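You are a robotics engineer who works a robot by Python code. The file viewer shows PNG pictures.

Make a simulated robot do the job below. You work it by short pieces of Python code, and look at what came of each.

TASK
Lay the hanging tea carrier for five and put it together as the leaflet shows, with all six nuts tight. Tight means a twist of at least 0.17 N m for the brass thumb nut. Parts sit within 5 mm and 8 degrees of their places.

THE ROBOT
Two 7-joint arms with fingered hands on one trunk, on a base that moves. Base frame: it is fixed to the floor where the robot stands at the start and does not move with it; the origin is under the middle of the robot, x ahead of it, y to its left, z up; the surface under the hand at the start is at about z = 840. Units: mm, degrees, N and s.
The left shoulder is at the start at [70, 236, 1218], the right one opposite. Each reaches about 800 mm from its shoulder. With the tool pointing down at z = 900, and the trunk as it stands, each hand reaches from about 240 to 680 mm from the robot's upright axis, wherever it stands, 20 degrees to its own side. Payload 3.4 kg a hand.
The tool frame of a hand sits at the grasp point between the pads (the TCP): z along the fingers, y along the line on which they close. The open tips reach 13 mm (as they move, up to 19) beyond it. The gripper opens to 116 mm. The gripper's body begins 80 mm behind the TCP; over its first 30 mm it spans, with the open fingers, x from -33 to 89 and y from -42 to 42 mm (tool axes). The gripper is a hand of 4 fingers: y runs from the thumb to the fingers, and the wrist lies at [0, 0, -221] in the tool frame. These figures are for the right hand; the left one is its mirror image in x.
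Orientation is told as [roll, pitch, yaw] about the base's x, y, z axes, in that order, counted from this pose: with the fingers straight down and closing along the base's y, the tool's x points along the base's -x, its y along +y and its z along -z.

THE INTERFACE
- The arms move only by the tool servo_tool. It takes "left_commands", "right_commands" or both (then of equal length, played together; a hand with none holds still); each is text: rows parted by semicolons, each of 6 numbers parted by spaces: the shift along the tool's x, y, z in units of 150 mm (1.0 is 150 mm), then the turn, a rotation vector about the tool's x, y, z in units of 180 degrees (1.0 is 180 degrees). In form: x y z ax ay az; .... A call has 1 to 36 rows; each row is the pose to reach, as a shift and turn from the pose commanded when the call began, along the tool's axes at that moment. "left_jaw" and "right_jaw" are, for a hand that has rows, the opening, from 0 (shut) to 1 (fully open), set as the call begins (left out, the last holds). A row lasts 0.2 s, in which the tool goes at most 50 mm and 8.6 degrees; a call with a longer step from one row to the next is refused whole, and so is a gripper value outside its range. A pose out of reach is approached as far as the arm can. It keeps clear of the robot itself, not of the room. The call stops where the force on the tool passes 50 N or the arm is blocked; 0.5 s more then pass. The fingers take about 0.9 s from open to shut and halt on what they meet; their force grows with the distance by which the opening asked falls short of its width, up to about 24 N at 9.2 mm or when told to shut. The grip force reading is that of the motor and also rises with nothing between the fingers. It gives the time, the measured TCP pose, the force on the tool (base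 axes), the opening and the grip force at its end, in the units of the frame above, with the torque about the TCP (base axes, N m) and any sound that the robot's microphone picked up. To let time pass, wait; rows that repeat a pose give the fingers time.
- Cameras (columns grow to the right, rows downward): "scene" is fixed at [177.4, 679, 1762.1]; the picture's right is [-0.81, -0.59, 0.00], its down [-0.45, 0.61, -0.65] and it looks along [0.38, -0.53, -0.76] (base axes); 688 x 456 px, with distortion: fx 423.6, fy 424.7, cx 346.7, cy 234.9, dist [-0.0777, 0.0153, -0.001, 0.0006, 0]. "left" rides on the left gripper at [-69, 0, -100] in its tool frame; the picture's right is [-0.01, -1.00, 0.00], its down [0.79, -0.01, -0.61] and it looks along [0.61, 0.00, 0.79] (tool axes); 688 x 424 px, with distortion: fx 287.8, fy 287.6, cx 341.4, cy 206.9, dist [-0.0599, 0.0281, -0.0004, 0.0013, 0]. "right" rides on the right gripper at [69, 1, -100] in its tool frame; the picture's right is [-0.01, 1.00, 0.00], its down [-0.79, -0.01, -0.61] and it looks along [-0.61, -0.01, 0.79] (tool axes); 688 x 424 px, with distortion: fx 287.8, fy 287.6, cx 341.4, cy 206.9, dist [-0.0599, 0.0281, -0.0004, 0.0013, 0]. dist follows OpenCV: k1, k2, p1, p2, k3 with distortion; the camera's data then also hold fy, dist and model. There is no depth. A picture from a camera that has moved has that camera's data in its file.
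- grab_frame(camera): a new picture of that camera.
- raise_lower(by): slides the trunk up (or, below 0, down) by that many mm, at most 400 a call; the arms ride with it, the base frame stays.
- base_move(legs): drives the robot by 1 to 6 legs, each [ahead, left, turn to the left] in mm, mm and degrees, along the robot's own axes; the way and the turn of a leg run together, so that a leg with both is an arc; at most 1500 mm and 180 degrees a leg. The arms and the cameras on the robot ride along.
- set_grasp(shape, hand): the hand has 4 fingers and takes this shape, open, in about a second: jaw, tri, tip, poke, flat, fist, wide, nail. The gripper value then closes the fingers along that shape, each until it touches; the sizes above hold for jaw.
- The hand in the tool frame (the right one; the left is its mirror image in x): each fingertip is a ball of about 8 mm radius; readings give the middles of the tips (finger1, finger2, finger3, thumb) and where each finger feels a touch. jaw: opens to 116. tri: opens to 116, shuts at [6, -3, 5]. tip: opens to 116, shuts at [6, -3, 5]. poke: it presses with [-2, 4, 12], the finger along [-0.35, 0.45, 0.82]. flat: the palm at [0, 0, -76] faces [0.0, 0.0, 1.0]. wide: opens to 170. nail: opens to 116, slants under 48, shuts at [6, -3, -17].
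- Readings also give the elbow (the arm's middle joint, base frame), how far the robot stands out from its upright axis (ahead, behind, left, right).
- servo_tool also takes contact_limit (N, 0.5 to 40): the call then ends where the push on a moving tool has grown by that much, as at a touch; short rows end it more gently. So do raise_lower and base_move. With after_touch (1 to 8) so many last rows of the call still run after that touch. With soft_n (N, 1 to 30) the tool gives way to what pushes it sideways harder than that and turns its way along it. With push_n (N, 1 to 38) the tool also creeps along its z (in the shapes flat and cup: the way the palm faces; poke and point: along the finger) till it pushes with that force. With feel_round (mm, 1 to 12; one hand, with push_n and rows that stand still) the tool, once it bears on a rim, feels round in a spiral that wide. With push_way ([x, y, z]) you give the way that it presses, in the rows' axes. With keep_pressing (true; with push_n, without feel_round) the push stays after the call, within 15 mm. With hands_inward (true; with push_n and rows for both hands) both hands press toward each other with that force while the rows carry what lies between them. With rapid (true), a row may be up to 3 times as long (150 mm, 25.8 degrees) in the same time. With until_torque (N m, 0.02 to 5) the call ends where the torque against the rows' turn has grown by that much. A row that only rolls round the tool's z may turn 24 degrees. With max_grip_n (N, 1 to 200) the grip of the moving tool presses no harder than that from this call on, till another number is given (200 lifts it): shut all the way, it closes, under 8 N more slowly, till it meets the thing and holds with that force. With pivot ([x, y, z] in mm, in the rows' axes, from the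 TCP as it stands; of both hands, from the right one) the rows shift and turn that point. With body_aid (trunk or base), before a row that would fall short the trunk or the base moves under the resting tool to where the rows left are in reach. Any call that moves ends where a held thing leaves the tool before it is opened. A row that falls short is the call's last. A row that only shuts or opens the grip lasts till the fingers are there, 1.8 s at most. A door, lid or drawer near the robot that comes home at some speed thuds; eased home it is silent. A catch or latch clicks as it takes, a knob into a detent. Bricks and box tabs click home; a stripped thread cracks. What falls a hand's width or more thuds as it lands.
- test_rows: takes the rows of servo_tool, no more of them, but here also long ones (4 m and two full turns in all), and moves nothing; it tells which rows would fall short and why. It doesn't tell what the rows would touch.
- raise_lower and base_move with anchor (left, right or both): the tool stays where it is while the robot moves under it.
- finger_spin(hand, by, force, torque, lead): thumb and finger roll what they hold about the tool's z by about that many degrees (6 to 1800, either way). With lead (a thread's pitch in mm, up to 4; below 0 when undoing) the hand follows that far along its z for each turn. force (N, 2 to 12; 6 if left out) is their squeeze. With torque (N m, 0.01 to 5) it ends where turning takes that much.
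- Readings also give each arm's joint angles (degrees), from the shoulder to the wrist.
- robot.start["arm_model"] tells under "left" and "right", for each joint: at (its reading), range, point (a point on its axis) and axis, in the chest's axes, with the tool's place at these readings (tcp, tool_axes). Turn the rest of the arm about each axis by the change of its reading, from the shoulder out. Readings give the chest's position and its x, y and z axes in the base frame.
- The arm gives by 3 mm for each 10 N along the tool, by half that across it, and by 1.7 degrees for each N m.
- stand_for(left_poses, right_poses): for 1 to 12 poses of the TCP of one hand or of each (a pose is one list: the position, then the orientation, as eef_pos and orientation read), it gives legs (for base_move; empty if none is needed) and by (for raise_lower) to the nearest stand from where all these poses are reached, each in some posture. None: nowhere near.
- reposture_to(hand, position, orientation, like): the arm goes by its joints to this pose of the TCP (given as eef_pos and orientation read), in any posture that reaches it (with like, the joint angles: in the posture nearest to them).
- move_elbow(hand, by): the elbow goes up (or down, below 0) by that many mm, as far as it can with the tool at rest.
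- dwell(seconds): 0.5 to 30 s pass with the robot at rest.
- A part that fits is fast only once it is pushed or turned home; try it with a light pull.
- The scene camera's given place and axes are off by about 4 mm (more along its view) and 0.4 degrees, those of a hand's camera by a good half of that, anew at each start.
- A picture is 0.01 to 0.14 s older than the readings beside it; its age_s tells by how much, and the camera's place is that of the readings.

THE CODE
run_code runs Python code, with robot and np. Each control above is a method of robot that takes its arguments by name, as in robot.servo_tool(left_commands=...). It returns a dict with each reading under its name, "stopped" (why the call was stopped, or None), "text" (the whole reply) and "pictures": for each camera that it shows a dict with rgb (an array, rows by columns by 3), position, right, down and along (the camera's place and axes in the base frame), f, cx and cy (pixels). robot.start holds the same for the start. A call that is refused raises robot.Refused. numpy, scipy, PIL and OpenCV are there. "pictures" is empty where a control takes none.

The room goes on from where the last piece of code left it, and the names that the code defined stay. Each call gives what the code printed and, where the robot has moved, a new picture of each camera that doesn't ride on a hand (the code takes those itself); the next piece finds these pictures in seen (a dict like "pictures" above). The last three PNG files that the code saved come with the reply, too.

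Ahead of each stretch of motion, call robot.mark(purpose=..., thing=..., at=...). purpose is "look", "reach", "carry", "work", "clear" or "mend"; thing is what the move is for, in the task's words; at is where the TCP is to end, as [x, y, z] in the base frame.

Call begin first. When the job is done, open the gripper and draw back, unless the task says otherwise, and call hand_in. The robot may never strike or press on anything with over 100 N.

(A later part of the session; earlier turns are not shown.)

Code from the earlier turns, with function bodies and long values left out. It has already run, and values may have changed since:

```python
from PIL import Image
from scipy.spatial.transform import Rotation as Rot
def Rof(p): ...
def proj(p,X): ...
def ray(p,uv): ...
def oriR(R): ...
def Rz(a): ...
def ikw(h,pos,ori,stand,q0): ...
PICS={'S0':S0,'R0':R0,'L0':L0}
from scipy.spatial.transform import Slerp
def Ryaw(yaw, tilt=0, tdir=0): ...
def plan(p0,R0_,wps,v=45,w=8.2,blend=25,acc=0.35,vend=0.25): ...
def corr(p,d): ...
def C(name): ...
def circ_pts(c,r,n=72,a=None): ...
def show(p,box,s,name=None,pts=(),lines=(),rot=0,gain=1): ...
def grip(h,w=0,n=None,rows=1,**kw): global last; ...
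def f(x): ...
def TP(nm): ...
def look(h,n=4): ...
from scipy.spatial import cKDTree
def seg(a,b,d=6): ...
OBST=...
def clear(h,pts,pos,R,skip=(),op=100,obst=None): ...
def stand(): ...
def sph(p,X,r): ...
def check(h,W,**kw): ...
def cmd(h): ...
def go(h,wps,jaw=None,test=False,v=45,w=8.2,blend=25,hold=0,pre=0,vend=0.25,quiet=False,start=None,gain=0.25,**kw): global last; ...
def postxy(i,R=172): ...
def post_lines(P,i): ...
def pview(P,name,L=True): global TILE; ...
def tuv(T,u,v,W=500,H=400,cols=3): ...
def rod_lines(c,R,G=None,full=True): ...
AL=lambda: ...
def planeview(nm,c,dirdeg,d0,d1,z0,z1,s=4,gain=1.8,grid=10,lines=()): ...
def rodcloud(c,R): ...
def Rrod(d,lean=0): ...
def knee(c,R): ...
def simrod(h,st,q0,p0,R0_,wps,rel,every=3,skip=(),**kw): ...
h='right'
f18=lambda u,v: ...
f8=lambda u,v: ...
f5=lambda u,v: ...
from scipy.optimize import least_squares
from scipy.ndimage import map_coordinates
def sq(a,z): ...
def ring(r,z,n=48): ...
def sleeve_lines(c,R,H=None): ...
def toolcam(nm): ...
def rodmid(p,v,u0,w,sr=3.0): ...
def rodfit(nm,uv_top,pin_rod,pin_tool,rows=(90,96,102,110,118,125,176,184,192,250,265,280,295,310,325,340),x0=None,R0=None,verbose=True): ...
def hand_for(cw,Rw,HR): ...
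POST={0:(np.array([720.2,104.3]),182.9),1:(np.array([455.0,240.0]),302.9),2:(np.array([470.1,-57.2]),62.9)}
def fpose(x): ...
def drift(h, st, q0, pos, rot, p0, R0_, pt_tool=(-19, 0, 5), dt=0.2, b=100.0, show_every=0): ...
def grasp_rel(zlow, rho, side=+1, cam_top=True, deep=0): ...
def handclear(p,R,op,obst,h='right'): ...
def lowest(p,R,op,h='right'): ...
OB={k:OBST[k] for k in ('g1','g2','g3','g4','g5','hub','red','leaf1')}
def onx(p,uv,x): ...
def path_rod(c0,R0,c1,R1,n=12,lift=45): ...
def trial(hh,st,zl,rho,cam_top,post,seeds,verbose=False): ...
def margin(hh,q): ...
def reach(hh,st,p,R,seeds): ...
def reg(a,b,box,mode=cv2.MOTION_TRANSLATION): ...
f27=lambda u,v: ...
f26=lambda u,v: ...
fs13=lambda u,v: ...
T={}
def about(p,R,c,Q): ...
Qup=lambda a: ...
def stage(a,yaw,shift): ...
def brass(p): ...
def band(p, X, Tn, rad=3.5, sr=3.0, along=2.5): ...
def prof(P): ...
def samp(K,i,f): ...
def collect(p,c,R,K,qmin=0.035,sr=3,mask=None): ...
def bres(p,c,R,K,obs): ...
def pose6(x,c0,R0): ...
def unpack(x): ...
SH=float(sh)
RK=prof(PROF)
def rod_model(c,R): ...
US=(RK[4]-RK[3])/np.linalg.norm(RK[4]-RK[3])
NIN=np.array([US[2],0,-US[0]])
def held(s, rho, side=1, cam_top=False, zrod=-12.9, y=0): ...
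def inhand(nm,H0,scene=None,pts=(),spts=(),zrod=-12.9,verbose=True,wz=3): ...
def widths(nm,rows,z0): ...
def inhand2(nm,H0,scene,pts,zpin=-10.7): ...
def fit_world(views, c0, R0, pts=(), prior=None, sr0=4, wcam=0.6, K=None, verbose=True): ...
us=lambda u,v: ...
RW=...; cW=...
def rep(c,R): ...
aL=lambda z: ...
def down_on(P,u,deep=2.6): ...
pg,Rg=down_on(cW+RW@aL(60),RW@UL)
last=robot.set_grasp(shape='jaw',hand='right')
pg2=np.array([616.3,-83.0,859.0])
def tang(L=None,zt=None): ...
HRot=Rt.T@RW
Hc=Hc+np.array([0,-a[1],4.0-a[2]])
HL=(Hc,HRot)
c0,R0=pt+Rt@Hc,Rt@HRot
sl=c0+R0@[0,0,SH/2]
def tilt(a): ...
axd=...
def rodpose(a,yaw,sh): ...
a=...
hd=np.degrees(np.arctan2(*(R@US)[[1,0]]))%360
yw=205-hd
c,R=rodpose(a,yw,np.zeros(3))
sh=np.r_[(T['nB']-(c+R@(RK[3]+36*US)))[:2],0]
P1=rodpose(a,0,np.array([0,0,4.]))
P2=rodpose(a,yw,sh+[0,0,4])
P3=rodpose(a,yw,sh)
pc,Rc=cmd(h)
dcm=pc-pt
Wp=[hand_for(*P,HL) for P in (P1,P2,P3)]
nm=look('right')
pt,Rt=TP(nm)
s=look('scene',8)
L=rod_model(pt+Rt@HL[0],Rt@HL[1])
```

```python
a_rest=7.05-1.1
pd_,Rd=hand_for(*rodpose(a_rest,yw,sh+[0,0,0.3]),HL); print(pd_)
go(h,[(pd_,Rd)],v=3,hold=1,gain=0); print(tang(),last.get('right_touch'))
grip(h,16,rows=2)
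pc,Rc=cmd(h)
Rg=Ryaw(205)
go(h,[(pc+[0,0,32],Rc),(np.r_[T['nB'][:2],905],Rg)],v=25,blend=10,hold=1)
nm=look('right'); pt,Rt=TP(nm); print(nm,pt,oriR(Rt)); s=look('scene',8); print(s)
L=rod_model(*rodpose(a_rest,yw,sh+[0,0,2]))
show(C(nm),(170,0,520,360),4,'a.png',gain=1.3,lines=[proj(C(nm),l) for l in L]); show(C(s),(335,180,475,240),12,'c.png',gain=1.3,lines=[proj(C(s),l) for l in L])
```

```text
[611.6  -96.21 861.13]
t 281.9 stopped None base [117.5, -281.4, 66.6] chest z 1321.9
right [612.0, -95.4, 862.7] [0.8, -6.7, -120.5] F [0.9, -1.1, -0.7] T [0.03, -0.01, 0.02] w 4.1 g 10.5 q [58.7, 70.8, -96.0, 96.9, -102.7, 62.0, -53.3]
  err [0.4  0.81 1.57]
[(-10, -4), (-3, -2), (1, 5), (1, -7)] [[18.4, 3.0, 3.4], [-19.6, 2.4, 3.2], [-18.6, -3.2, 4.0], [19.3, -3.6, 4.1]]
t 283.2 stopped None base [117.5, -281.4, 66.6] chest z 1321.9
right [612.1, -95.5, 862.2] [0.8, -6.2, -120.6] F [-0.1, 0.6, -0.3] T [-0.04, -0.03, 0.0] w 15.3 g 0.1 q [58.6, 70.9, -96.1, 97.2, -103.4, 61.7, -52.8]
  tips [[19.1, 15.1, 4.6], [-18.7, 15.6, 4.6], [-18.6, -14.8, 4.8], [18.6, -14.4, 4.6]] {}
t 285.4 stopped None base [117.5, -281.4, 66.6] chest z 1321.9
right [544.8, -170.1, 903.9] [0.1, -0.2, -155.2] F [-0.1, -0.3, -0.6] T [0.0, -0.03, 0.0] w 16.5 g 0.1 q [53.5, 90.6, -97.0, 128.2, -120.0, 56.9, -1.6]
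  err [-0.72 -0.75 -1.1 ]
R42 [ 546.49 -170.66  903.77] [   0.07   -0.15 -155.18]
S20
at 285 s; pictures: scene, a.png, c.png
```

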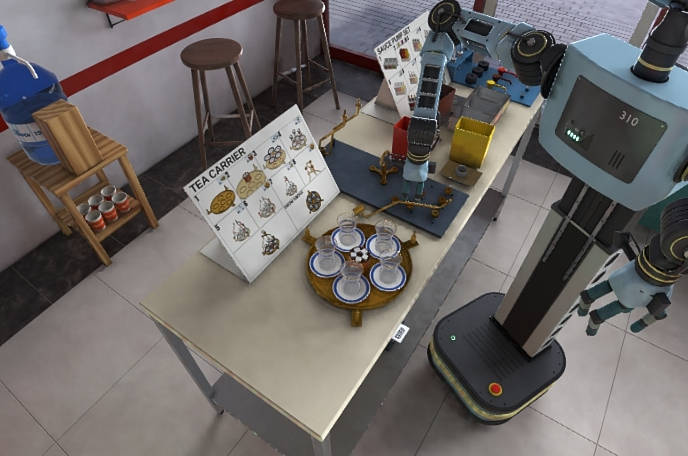

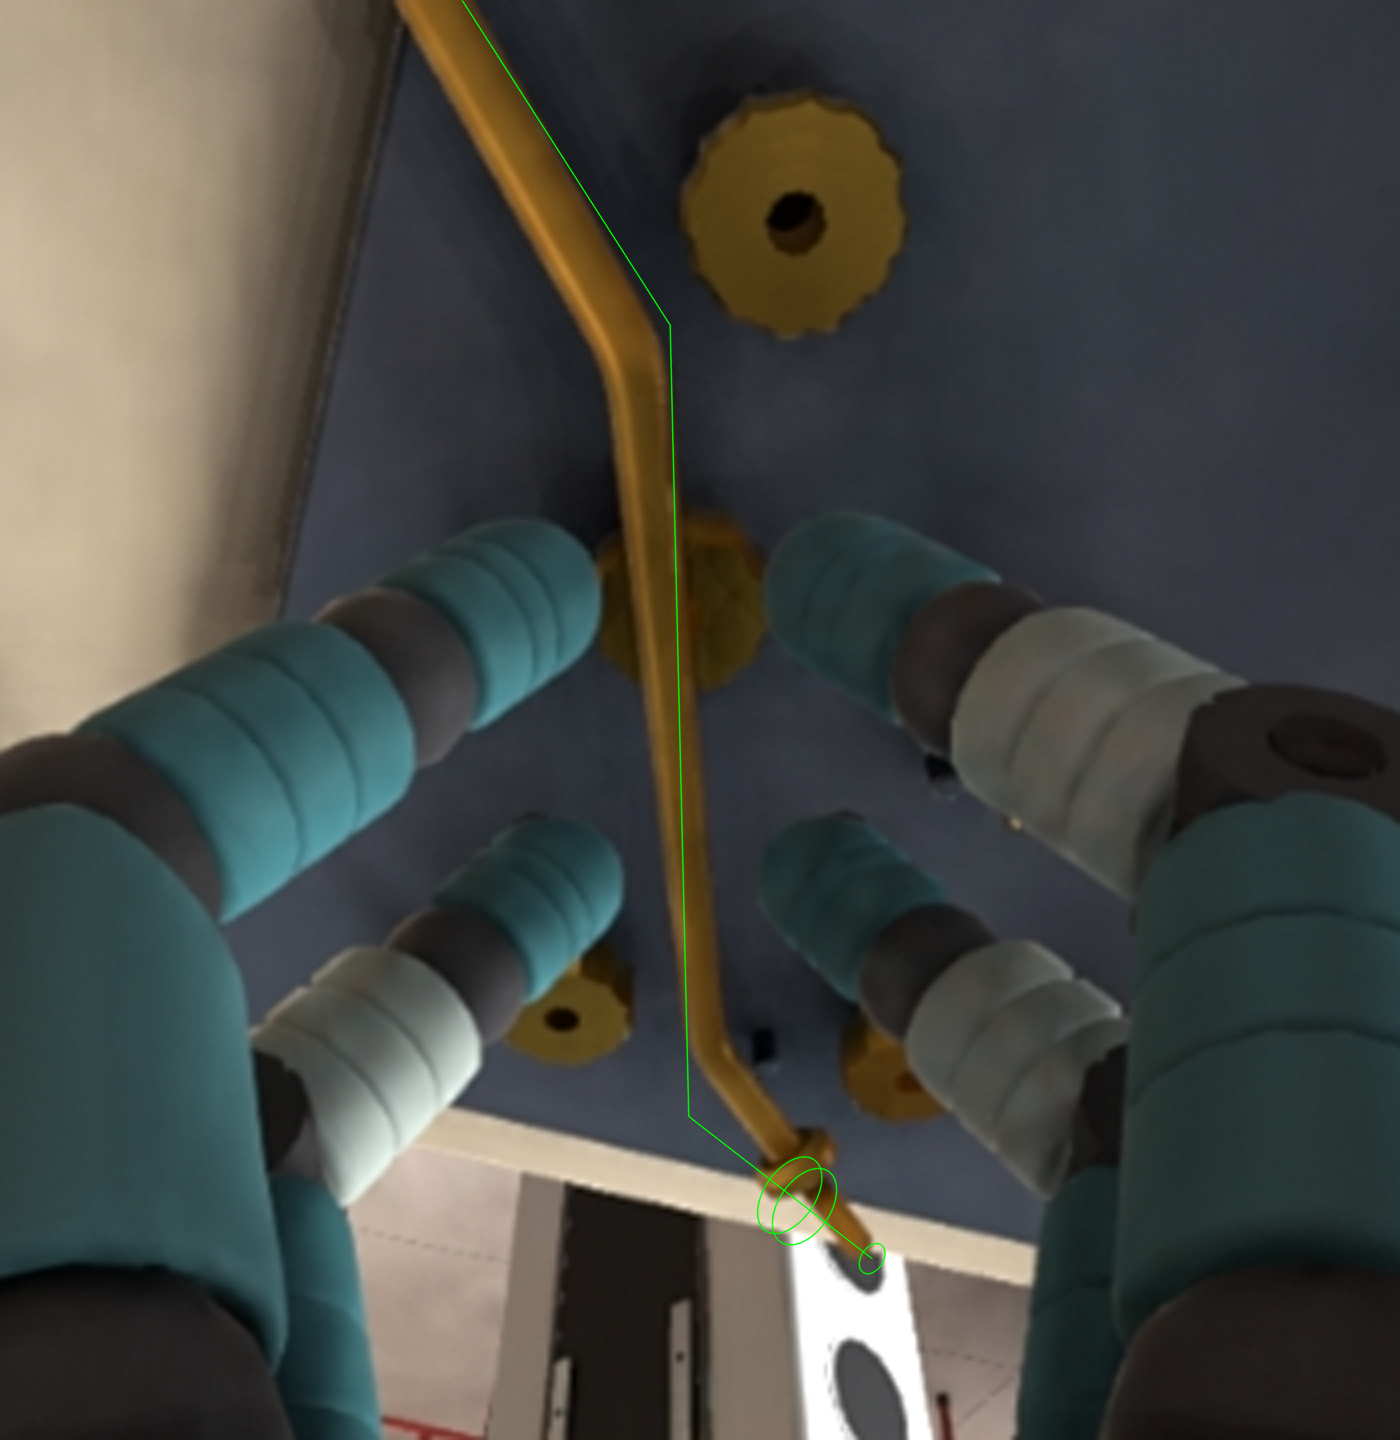

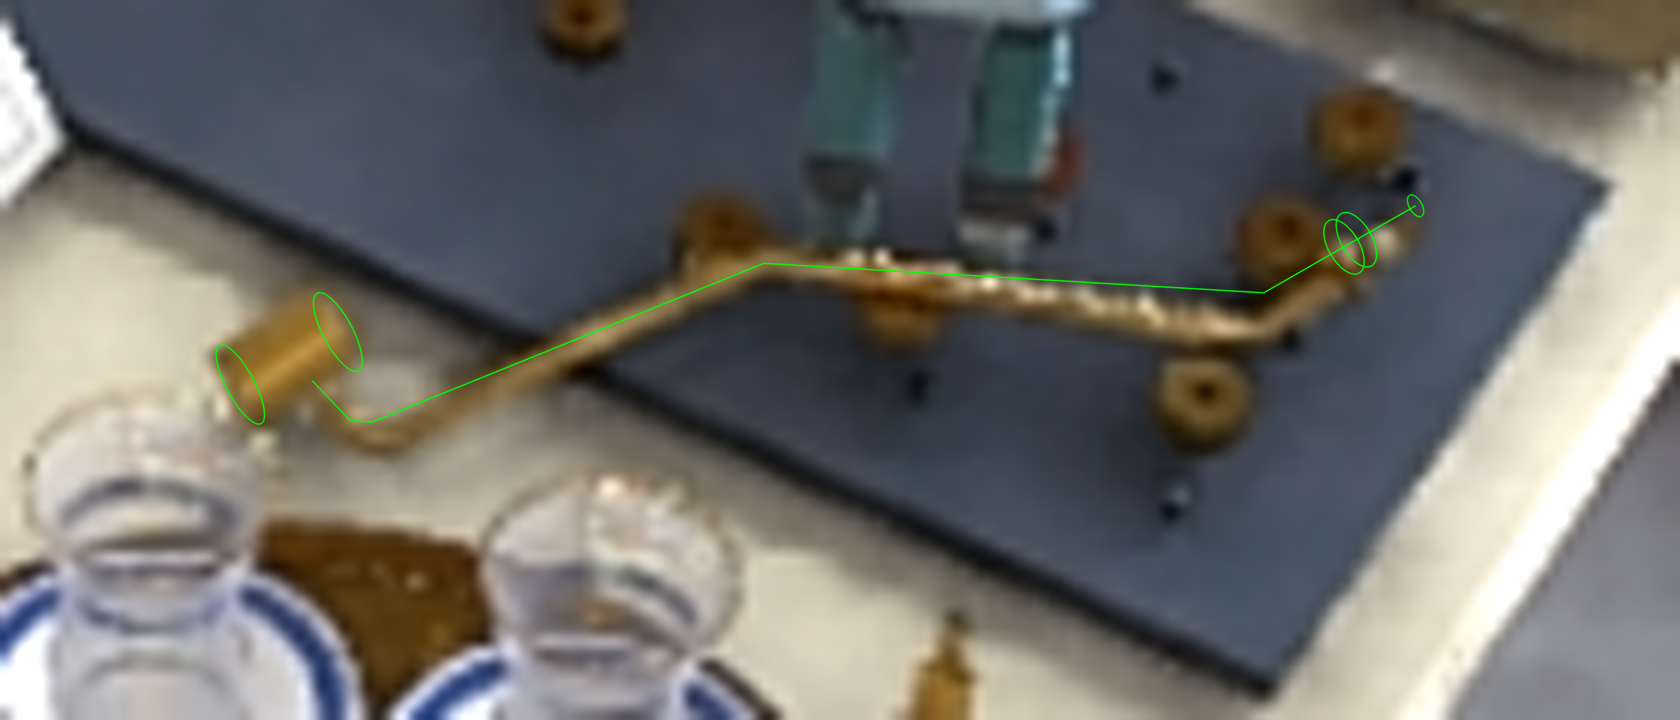

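```python
def tealness(p):
    im=p['flt'].astype(np.float32); return ((im[...,1]+im[...,2])/2-im[...,0])/(im.sum(2)+40)
def ball_edges(p,X,side,r=8):
    S=tealness(p); c=proj(p,X); U=sph(p,X,r); out=[]
    for u in U[:-1]:
        n=(u-c)/np.linalg.norm(u-c); ang=np.degrees(np.arctan2(-n[1],-side*n[0]))
        if not -45<ang<60: continue
        o=np.arange(-4,4,0.1); P_=u+o[:,None]*n; s=map_coordinates(S,[P_[:,1],P_[:,0]],order=1); a,b=s[:10].mean(),s[-10:].mean()
        if a-b<0.05: continue
        k=np.where(s>(a+b)/2)[0][-1]; out.append(P_[k])
    return np.array(out)
E=[]
for nm in ('R17','R18','R19','R22','R26','R27','R28','R29','R32','R33','R38','R42'):
    p=toolcam(nm)
    for t in PICS[nm]['tips']:
        t=np.array(t,float); t[0]=19*np.sign(t[0]); e=ball_edges(p,t,np.sign(t[1]))
        if len(e)>=14: E.append((nm,t,e))
print(len(E))
pT=toolcam('R42')
def res(x):
    q=corr(pT,np.r_[x[:3],0,0,0]); r=[]
    for i,(nm,t,e) in enumerate(E):
        X=t+np.r_[0,x[4+2*i:6+2*i]]; d=ray(q,e); v=X-q['position']
        r+=list((np.linalg.norm(np.cross(d,v),axis=1)-x[3])*2)+list(x[4+2*i:6+2*i]/0.45)
    return np.array(r)
r=least_squares(res,np.r_[0,0,0,8,np.zeros(2*len(E))],loss='soft_l1'); J=r.jac; cov=np.linalg.inv(J.T@J)
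print('camera shift (right,down,along)',r.x[:3].round(2),'radius',r.x[3].round(2),'sd',np.sqrt(np.diag(cov))[:4].round(2),'in tool',(Rof(pT).T@r.x[:3]).round(2),pT['position'])
```

```text
38
camera shift (right,down,along) [-0.19 -0.88 -0.3 ] radius 7.91 sd [0.1  0.08 0.4  0.08] in tool [ 0.89 -0.18  0.3 ] [  67.95    0.2  -100.41]
at 285 s; pictures: none, as the robot has not moved
```

```python
u42=lambda u,v:np.array([170+u/4-.5,v/4-.5])
c0,R0=rodpose(a_rest,yw,sh+[0,0,2]); ax_=(c0+R0@(RK[3]+36*US))-(c0+R0@[0,0,14]); ax_/=np.linalg.norm(ax_)
for sgn in (1,-1):
    Q=Rot.from_rotvec(ax_*np.radians(16*sgn)).as_matrix(); o=c0+R0@[0,0,14]
    if (o+Q@(c0+R0@RK[2]-o))[2]<(c0+R0@RK[2])[2]: c1,R1=o+Q@(c0-o),Q@R0
cW,RW=fit_world(['R42','S20'],c1,R1,[('S20','mid',us(290,357)),('R42','col',u42(797,1163)),('R42','tip',u42(858,1252))],prior=lambda c,R:[0.7*((c+R@[0,0,14])[2]-853.),0.7*((c+R@RK[2])[2]-845.7),1.0*((c+R@(RK[3]+36*US))[2]-869.3)],sr0=6)
rep(cW,RW); L=rod_model(cW,RW); print('over nut',cW+RW@(RK[3]+36*US),'slope',np.degrees((RW@US)[2]))
zt=RW.T@[0,0,-1]; print('rho of a vertical tool',np.degrees(np.arctan2(zt@NIN,zt[1])))
show(C('R42'),(170,0,520,360),3,'a.png',gain=1.3,lines=[proj(C('R42'),l) for l in L]); show(C('S20'),(335,180,475,240),12,'c.png',gain=1.3,lines=[proj(C('S20'),l) for l in L])
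for s_ in (36,45):
  for rho in (15,20,25,30):
    Hh=held(s_,rho,zrod=4); ph,Rh=hand_for(np.r_[POST[2][0],847],Rrod(POST[2][1]),Hh)
    print(s_,rho,ph.round(),(ph+Rh@[0,0,-221]).round(),handclear(ph,Rh,16,OB))
```

```text
{'R42': 13, 'S20': 16} med 0.22 cam [ 0.5  0.5 -1.  -0.4 -0.5  0.4]
sleeve [661.3 -66.5 854.6] stub [633.8 -64.3 840.2] knee [ 575.3 -150.8  872.3] bend [ 467.3 -210.   862.4] z_rod [-0.42 -0.83  0.37] 243.0 slant hd 208.7
over nut [ 543.79 -168.08  869.41] slope -4.593942650933957
rho of a vertical tool 39.5171062913328
36 15 [ 505.    3. 1001.] [ 676. -131. 1040.] [(18, 'g1', 'prox'), (52, 'g2', 'prox'), (65, 'hub', 'elbow')]
36 20 [ 505.    3. 1002.] [ 665. -141. 1053.] [(23, 'g1', 'prox'), (56, 'g2', 'prox'), (70, 'hub', 'elbow')]
36 25 [ 505.    3. 1002.] [ 652. -149. 1065.] [(27, 'g1', 'prox'), (60, 'g2', 'prox'), (74, 'g3', 'dist')]
36 30 [ 505.    3. 1002.] [ 638. -157. 1077.] [(31, 'g1', 'dist'), (65, 'g2', 'prox'), (75, 'g3', 'dist')]
45 15 [ 508.    9. 1008.] [ 679. -126. 1047.] [(24, 'g1', 'prox'), (50, 'g2', 'prox'), (72, 'g3', 'dist')]
45 20 [ 508.    9. 1008.] [ 668. -136. 1059.] [(28, 'g1', 'prox'), (54, 'g2', 'prox'), (73, 'g3', 'dist')]
45 25 [ 508.    8. 1008.] [ 655. -144. 1072.] [(33, 'g1', 'prox'), (59, 'g2', 'prox'), (75, 'g3', 'dist')]
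45 30 [ 507.    8. 1009.] [ 641. -151. 1084.] [(37, 'g1', 'prox'), (64, 'g2', 'prox'), (76, 'g3', 'dist')]
at 285 s; pictures: a.png, c.png
```

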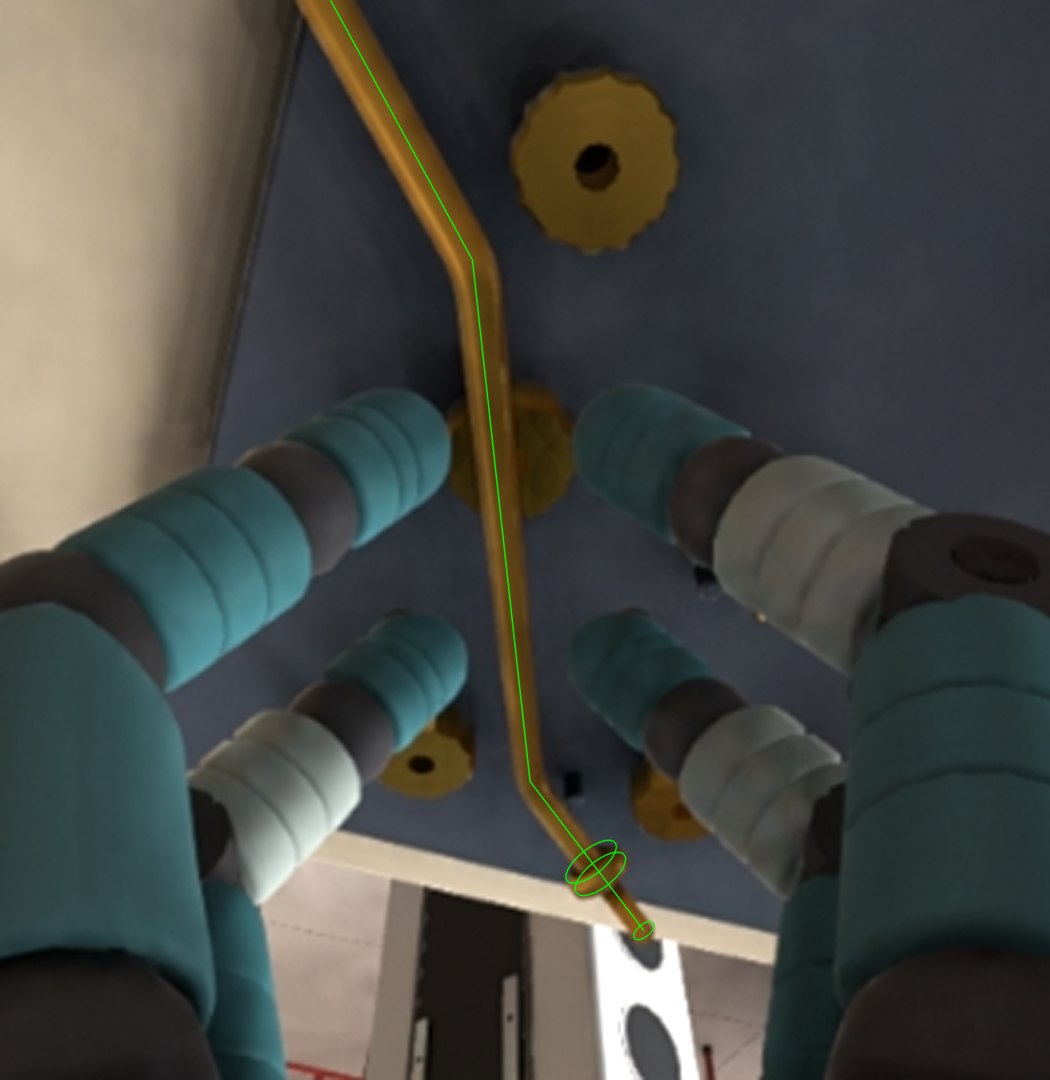

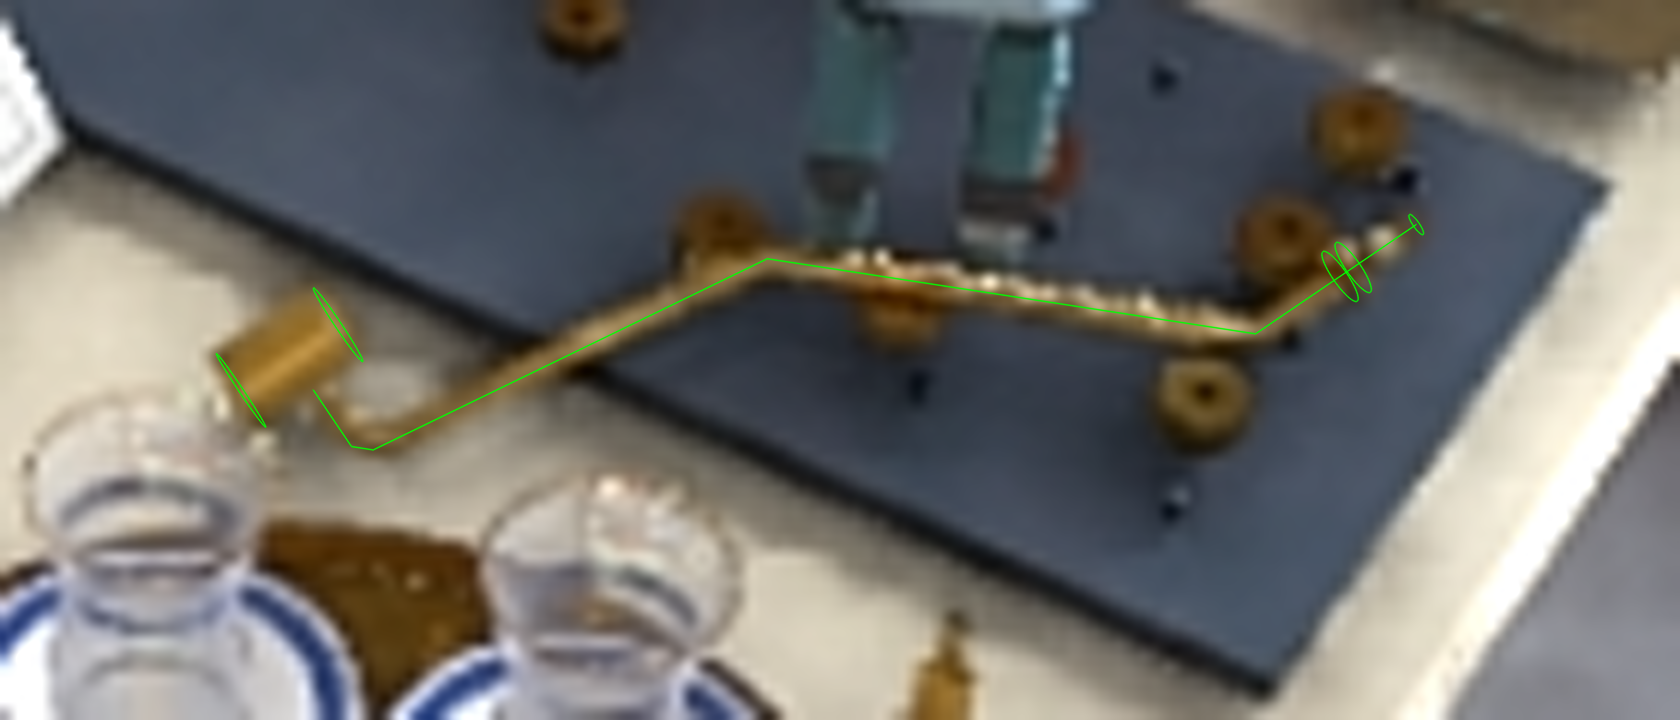

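```python
SH=30.0
def low_sleeve(c,R): zz=R[2,2]; return c[2]+min(0,SH*zz)-11*np.sqrt(max(0,1-zz*zz))
STUB=np.array([(27.5,0,19.5),(24,0,18),(30,0,23)])
def low_stub(c,R): return (c+STUB@R.T)[:,2].min()-3.45
cW,RW=fit_world(['R42','S20'],cW,RW,[('S20','mid',us(290,357)),('R42','col',u42(797,1163)),('R42','tip',u42(858,1252))],prior=lambda c,R:[1.5*(low_sleeve(c,R)-842.2),1.5*(low_stub(c,R)-842.2),1.5*((c+R@(RK[3]+np.array([25,47])[:,None]*US).T).T[:,2].min()-869.4) if False else 1.5*(min((c+R@(RK[3]+s_*US))[2] for s_ in (26,46))-869.2)],sr0=3)
rep(cW,RW); print('over nut',cW+RW@(RK[3]+36*US),'slope',np.degrees((RW@US)[2]),low_sleeve(cW,RW),low_stub(cW,RW))
zt=RW.T@[0,0,-1]; print('rho of a vertical tool',np.degrees(np.arctan2(zt@NIN,zt[1])))
def standup(c0,R0,Hh,post=2,n=40,f0=0.5,yawlead=1.0):
    Rf=Rrod(POST[post][1]); sl_=Slerp([0,1],Rot.from_matrix([R0,Rf])); out=[]; tgt=np.r_[POST[post][0],899]
    for t in np.linspace(0,1,n+1)[1:]:
        R=sl_(t).as_matrix(); w=np.clip((t-f0)/(1-f0),0,1); w=w*w*(3-2*w)
        c=c0.copy(); c[2]=0; c[2]=842.2-low_sleeve(c,R)
        c[:2]=c0[:2]+(np.array([520,-92.])-c0[:2])*w+np.array([0,-22])*np.sin(np.pi*w); c[2]+=50*w**0.7
        out.append((c,R))
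    out.append((tgt,Rf)); return out
Hh=held(36,33,zrod=4); PR=standup(cW,RW,Hh)
q=np.array(last['right_joint angles']); st=stand()
OB2={k:v for k,v in OBST.items()}; OB2['tray']=circ_pts((548.3,95.9,856),139,200); OB2['post2']=seg(np.r_[POST[2][0],847],np.r_[POST[2][0],891],4)
for i,(c,R) in enumerate(PR):
    p_,R_=hand_for(c,R,Hh); q,e,pts=ikw(h,p_,R_,st,q); X=rodcloud(c,R)
    if i%3==0 or i>=len(PR)-2: print(i,c.round(),'tilt',round(np.degrees(np.arccos(R[2,2]))),p_.round(),q.round(),round(e,1),clear(h,pts,p_,R_,op=6,obst=OB2)[:2],min((int(cKDTree(O).query(X)[0].min()-4),k) for k,O in OB2.items()))
```

```text
{'R42': 13, 'S20': 17} med 0.2 cam [ 0.1  0.7 -1.5 -0.1 -0.7  1.1]
sleeve [661.3 -66.2 857.8] stub [634.1 -63.4 843.3] knee [ 575.4 -150.5  873.8] bend [ 467.4 -209.3  862.7] z_rod [-0.42 -0.83  0.36] 243.1 slant hd 208.6
over nut [ 543.94 -167.64  870.56] slope -5.141237772444742 842.2115009385707 841.6896615673816
rho of a vertical tool 38.618078302576464
0 [668. -54. 852.] tilt 68 [ 539. -162.  879.] [  52.   82.  -99.  126. -129.   62.    7.] 0.1 [(68, 'post2', 'prox'), (80, 'tray', 'prox')] (37, 'tray')
3 [668. -54. 852.] tilt 65 [ 529. -143.  894.] [  54.   82.  -96.  123. -117.   62.    7.] 0.0 [(57, 'post2', 'prox'), (66, 'g1', 'prox')] (32, 'tray')
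6 [668. -54. 852.] tilt 61 [ 523. -123.  909.] [  56.   81.  -93.  120. -105.   61.    7.] 0.0 [(50, 'g1', 'prox'), (55, 'post2', 'dist')] (27, 'tray')
9 [668. -54. 851.] tilt 57 [ 522. -103.  924.] [ 58.  81. -91. 116. -94.  61.   7.] 0.0 [(40, 'g1', 'prox'), (49, 'post2', 'dist')] (22, 'tray')
12 [668. -54. 851.] tilt 52 [526. -83. 939.] [ 59.  80. -89. 111. -84.  61.   6.] 0.0 [(39, 'g1', 'dist'), (54, 'post2', 'dist')] (19, 'tray')
15 [668. -54. 850.] tilt 47 [533. -63. 954.] [ 59.  80. -87. 106. -73.  61.   6.] 0.0 [(31, 'g1', 'dist'), (61, 'g2', 'prox')] (18, 'tray')
18 [668. -54. 850.] tilt 42 [545. -45. 967.] [ 59.  79. -86. 100. -64.  62.   5.] 0.0 [(30, 'g1', 'dist'), (54, 'g2', 'prox')] (17, 'tray')
21 [664. -57. 853.] tilt 36 [557. -32. 983.] [ 59.  79. -84.  95. -55.  63.   5.] 0.3 [(37, 'g1', 'dist'), (51, 'rod1', 'wrist')] (20, 'tray')
24 [645. -70. 861.] tilt 30 [ 557.  -32. 1002.] [ 58.  82. -84.  96. -47.  61.   7.] 0.2 [(36, 'rod1', 'wrist'), (50, 'g1', 'dist')] (28, 'tray')
27 [616. -87. 871.] tilt 25 [ 550.  -37. 1019.] [ 56.  87. -84. 100. -39.  57.   9.] 0.3 [(29, 'rod1', 'wrist'), (64, 'g1', 'dist')] (38, 'tray')
30 [583. -97. 880.] tilt 18 [ 541.  -40. 1034.] [ 55.  91. -85. 104. -31.  53.  10.] 0.0 [(34, 'rod1', 'wrist'), (56, 'rod2', 'wrist')] (46, 'tray')
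33 [552. -98. 887.] tilt 12 [ 535.  -36. 1044.] [ 54.  94. -87. 107. -22.  48.  10.] 0.0 [(42, 'rod1', 'wrist'), (53, 'rod2', 'wrist')] (49, 'g1')
36 [529. -94. 891.] tilt 6 [ 538.  -31. 1049.] [ 53.  95. -89. 109. -12.  44.   8.] 0.0 [(46, 'rod1', 'wrist'), (48, 'rod2', 'wrist')] (44, 'g1')
code139:21: RuntimeWarning: invalid value encountered in arccos
  if i%3==0 or i>=len(PR)-2: print(i,c.round(),'tilt',round(np.degrees(np.arccos(R[2,2]))),p_.round(),q.round(),round(e,1),clear(h,pts,p_,R_,op=6,obst=OB2)[:2],min((int(cKDTree(O).query(X)[0].min()-4),k) for k,O in OB2.items()))
Traceback (most recent call last):
  File "code139", line 21, in <module>
    if i%3==0 or i>=len(PR)-2: print(i,c.round(),'tilt',round(np.degrees(np.arccos(R[2,2]))),p_.round(),q.round(),round(e,1),clear(h,pts,p_,R_,op=6,obst=OB2)[:2],min((int(cKDTree(O).query(X)[0].min()-4),k) for k,O in OB2.items()))
                                                        ~~~~~^^^^^^^^^^^^^^^^^^^^^^^^^^^^^^^
ValueError: cannot convert float NaN to integer
at 285 s; pictures: none, as the robot has not moved
```

```python
Pg=cW+RW@(RK[3]+36*US)+[0,0,-0.4]
pg,Rg=down_on(Pg,RW@US,deep=3.5); print(pg,oriR(Rg))
go(h,[(pg+[0,0,12],Rg),(pg,Rg)],v=9,blend=3,jaw=13,start=TP('R42'),hold=3)
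nm=look('right'); pt,Rt=TP(nm); print(nm,pt,oriR(Rt),'axis in tool',Rt.T@(Pg-pt))
show(C(nm),(220,0,470,380),3,'a.png',gain=1.4,lines=[proj(C(nm),l) for l in rod_model(cW,RW)])
print(widths(nm,(215-35,195),3.5))
```

```text
[ 543.66 -167.79  873.64] [   0.      5.15 -151.41]
t 287.2 stopped None base [117.5, -281.4, 66.6] chest z 1321.9
right [542.2, -167.3, 875.3] [0.0, 5.2, -151.4] F [0.8, -0.1, -0.3] T [-0.02, -0.01, 0.03] w 11.6 g 0.0 q [49.7, 86.3, -99.8, 127.1, -134.1, 54.4, 5.4]
  err [-1.46  0.49  1.66]
R43 [ 543.81 -168.68  874.56] [   0.07    5.24 -151.39] axis in tool [ 0.21 -0.85  4.44]
[(180, np.float64(33.64), np.float64(-49.2), np.float64(-0.98)), (195, np.float64(12.09), np.float64(36.4), np.float64(-0.32))]
at 287 s; pictures: scene, a.png
```

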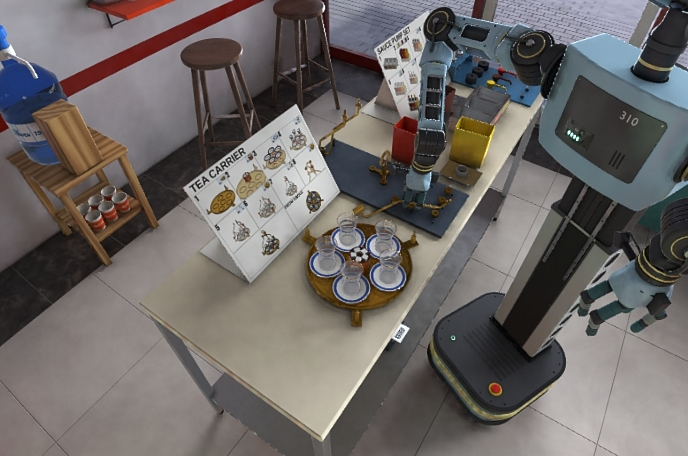

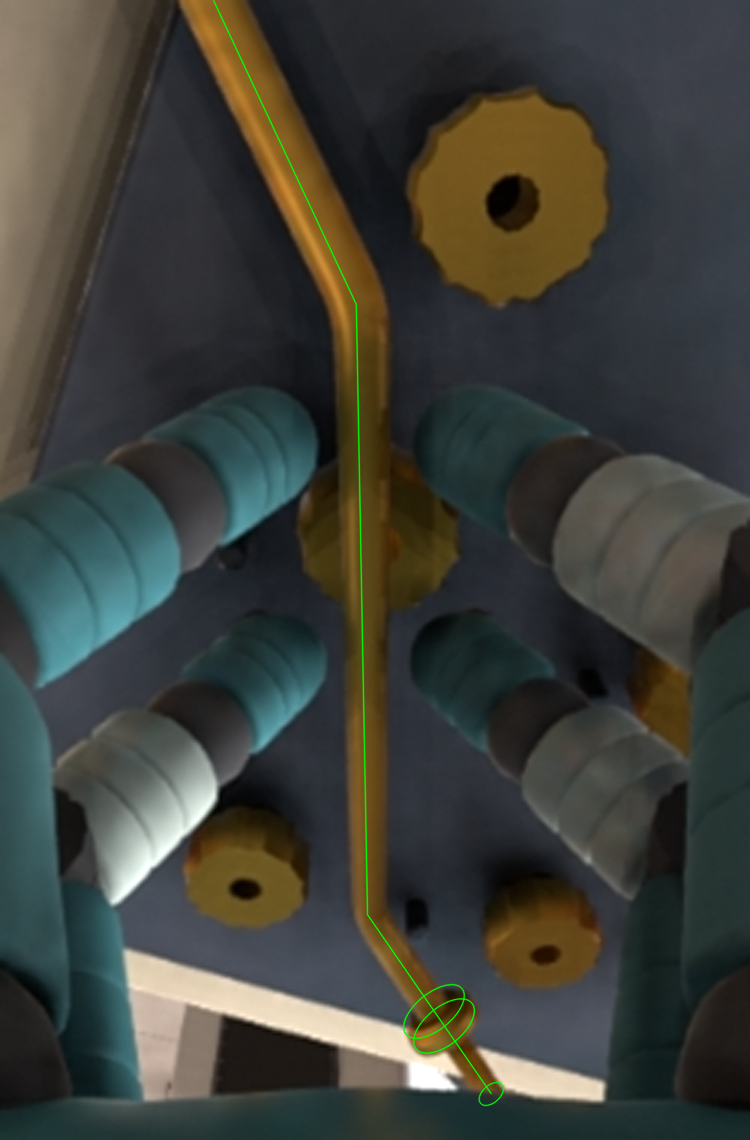

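```python
pc,Rc=cmd(h)
go(h,[(pc+[0,0,-0.6],Rc)],jaw=0,hold=2,gain=0,max_grip_n=15)
print(tang(),last['right_fingertips'],last.get('right_touch'),last.get('right_mean force'))
nm=look('right'); pt,Rt=TP(nm); print(nm,pt,oriR(Rt),'axis in tool',Rt.T@(Pg-pt))
Image.fromarray(np.hstack([show(C(k),(290,100,400,260),7,None,gain=1.4) for k in ('R40',nm)])).save('a.png')
```

```text
t 288.4 stopped None base [117.5, -281.4, 66.6] chest z 1321.8
right [543.0, -167.0, 874.3] [0.0, 5.2, -151.3] F [0.1, 0.6, -0.3] T [0.02, -0.01, 0.0] w 2.9 g 15.1 q [49.6, 86.1, -99.8, 126.9, -134.3, 54.4, 5.6]
  err [-0.3   0.67  0.84]
[(-16, -8), (0, 5), (-8, -2), (-6, -1)] [[19.0, 9.3, 5.4], [-19.2, 8.6, 4.0], [-19.0, -8.3, 4.1], [19.6, -8.0, 4.5]] [[18.2, 3.9, 3.9], [-18.8, 4.0, 4.0], [-19.2, -2.9, 3.3], [19.5, -2.1, 3.9]] [0.17, 0.03, 0.29]
R44 [ 543.78 -168.03  873.75] [   0.1     5.2  -151.33] axis in tool [-0.   -0.26  3.61]
at 288 s; pictures: scene, a.png
```

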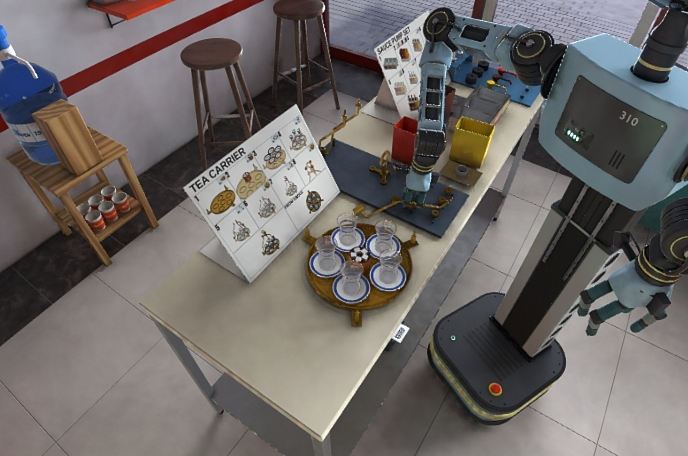

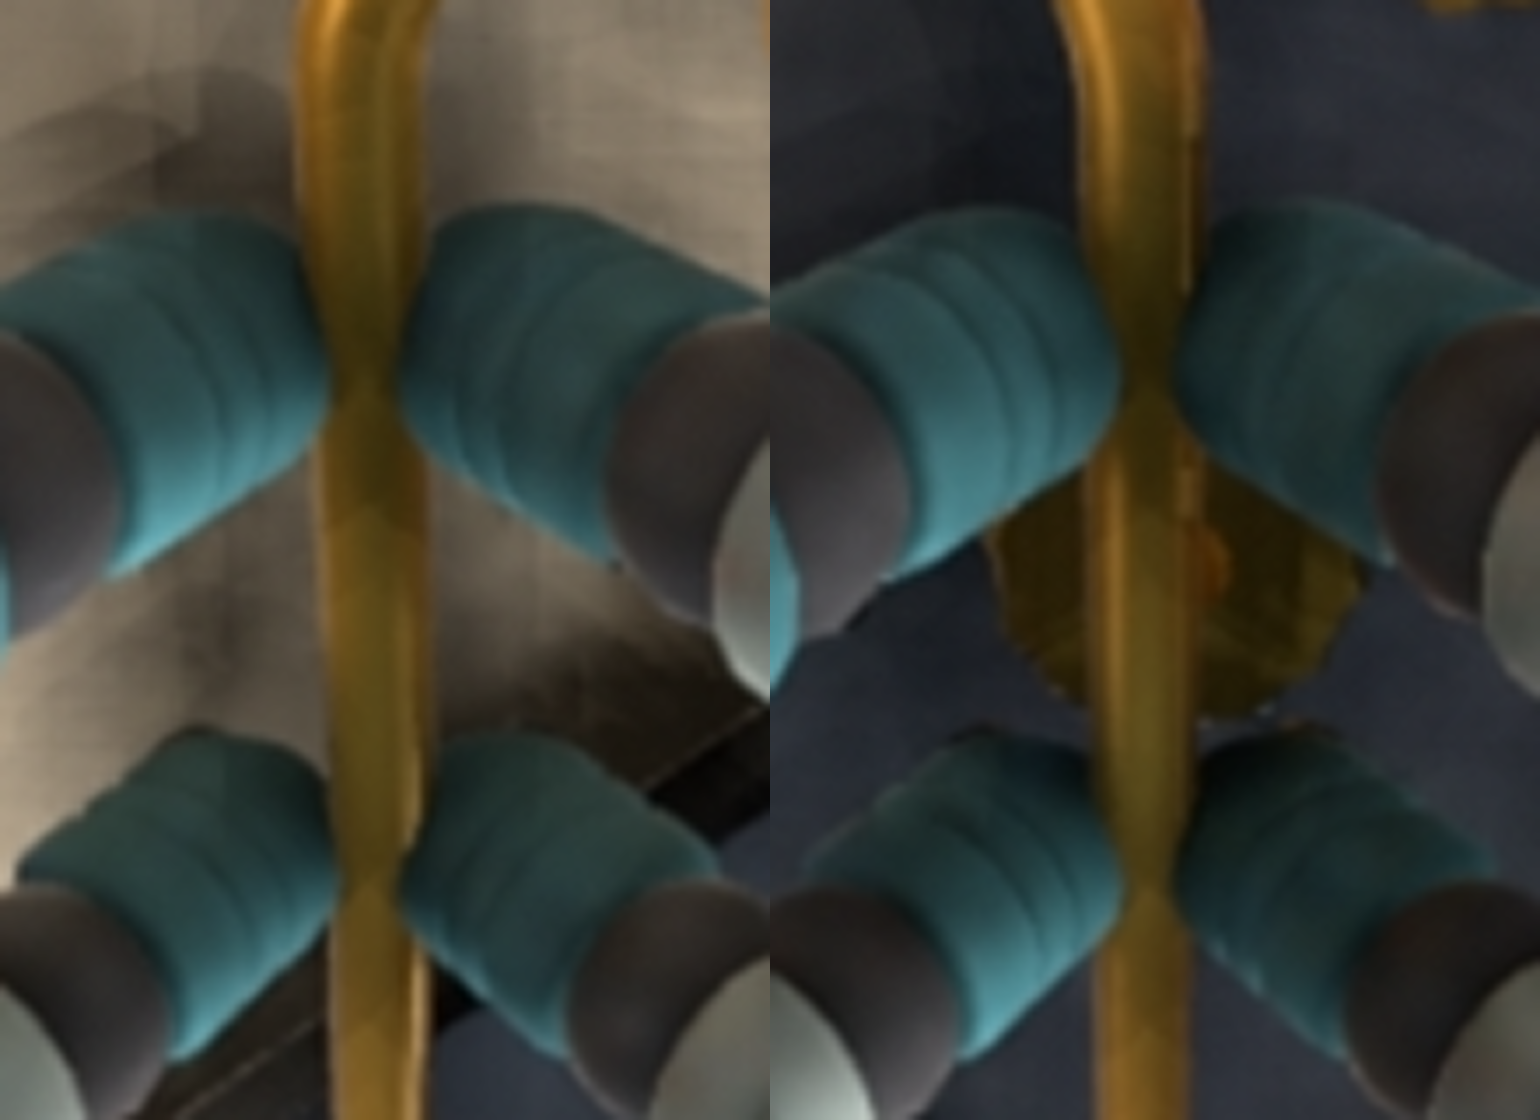

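```python
pt,Rt=TP('R44'); Hc=Rt.T@(cW-pt); HRot=Rt.T@RW; a=Hc+HRot@(RK[3]+36*US); print(a); Hc=Hc+np.array([0,0.3-a[1],3.8-a[2]]); HR=(Hc,HRot)
c0,R0=pt+Rt@Hc,Rt@HRot; print(low_sleeve(c0,R0))
PR=standup(c0,R0,HR); dz=low_sleeve(c0,R0)-842.2
WA=[hand_for(c+[0,0,dz+0.8],R,HR) for c,R in PR]
pc,Rc=cmd(h); pos,rot=plan(pc,Rc,WA,10,2.5,4); print(len(pos),'rows')
D,Q=drift(h,stand(),last['right_joint angles'],pos,rot,pc,Rc,pt_tool=(0,0,4)); print('drift',D[len(D)//2].round(2),D[-1].round(2))
check(h,WA[:20],v=12,w=3,blend=4)
go(h,WA[:20],v=12,w=2.6,blend=3,hold=1,gain=0)
print(tang(),last['right_fingertips'],last.get('right_touch'),last.get('right_mean force'))
nm=look('right'); pt,Rt=TP(nm); s=look('scene',8); print(nm,s)
L=rod_model(pt+Rt@HR[0],Rt@HR[1])
show(C(nm),(220,0,470,380),3,'a.png',gain=1.4,lines=[proj(C(nm),l) for l in L]); show(C(s),(320,140,470,250),10,'c.png',gain=1.3,lines=[proj(C(s),l) for l in L])
```

```text
[ 0.03 -0.26  3.21]
841.6249354935733
62 rows
drift [0.12 0.42 0.4 ] [0.   0.63 0.62]
t 294.6 stopped None base [117.5, -281.4, 66.6] chest z 1321.8
right [551.3, -39.9, 972.5] [-0.3, -34.5, 153.7] F [-0.1, -0.1, -0.8] T [-0.01, 0.04, -0.01] w 3.0 g 15.4 q [57.0, 82.4, -84.1, 102.9, -62.4, 54.9, 5.8]
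  err [1.07 0.24 1.37]
[(-18, 8), (-12, -4), (1, -6), (-1, -5)] [[17.8, 8.6, 4.8], [-19.2, 8.6, 4.0], [-19.0, -8.3, 4.1], [19.6, -8.0, 4.5]] [[18.4, 4.1, 3.3], [-19.5, 4.0, 3.0], [-19.6, -2.8, 4.2], [19.2, -3.1, 4.4]] None
R45 S21
at 295 s; pictures: scene, a.png, c.png
```

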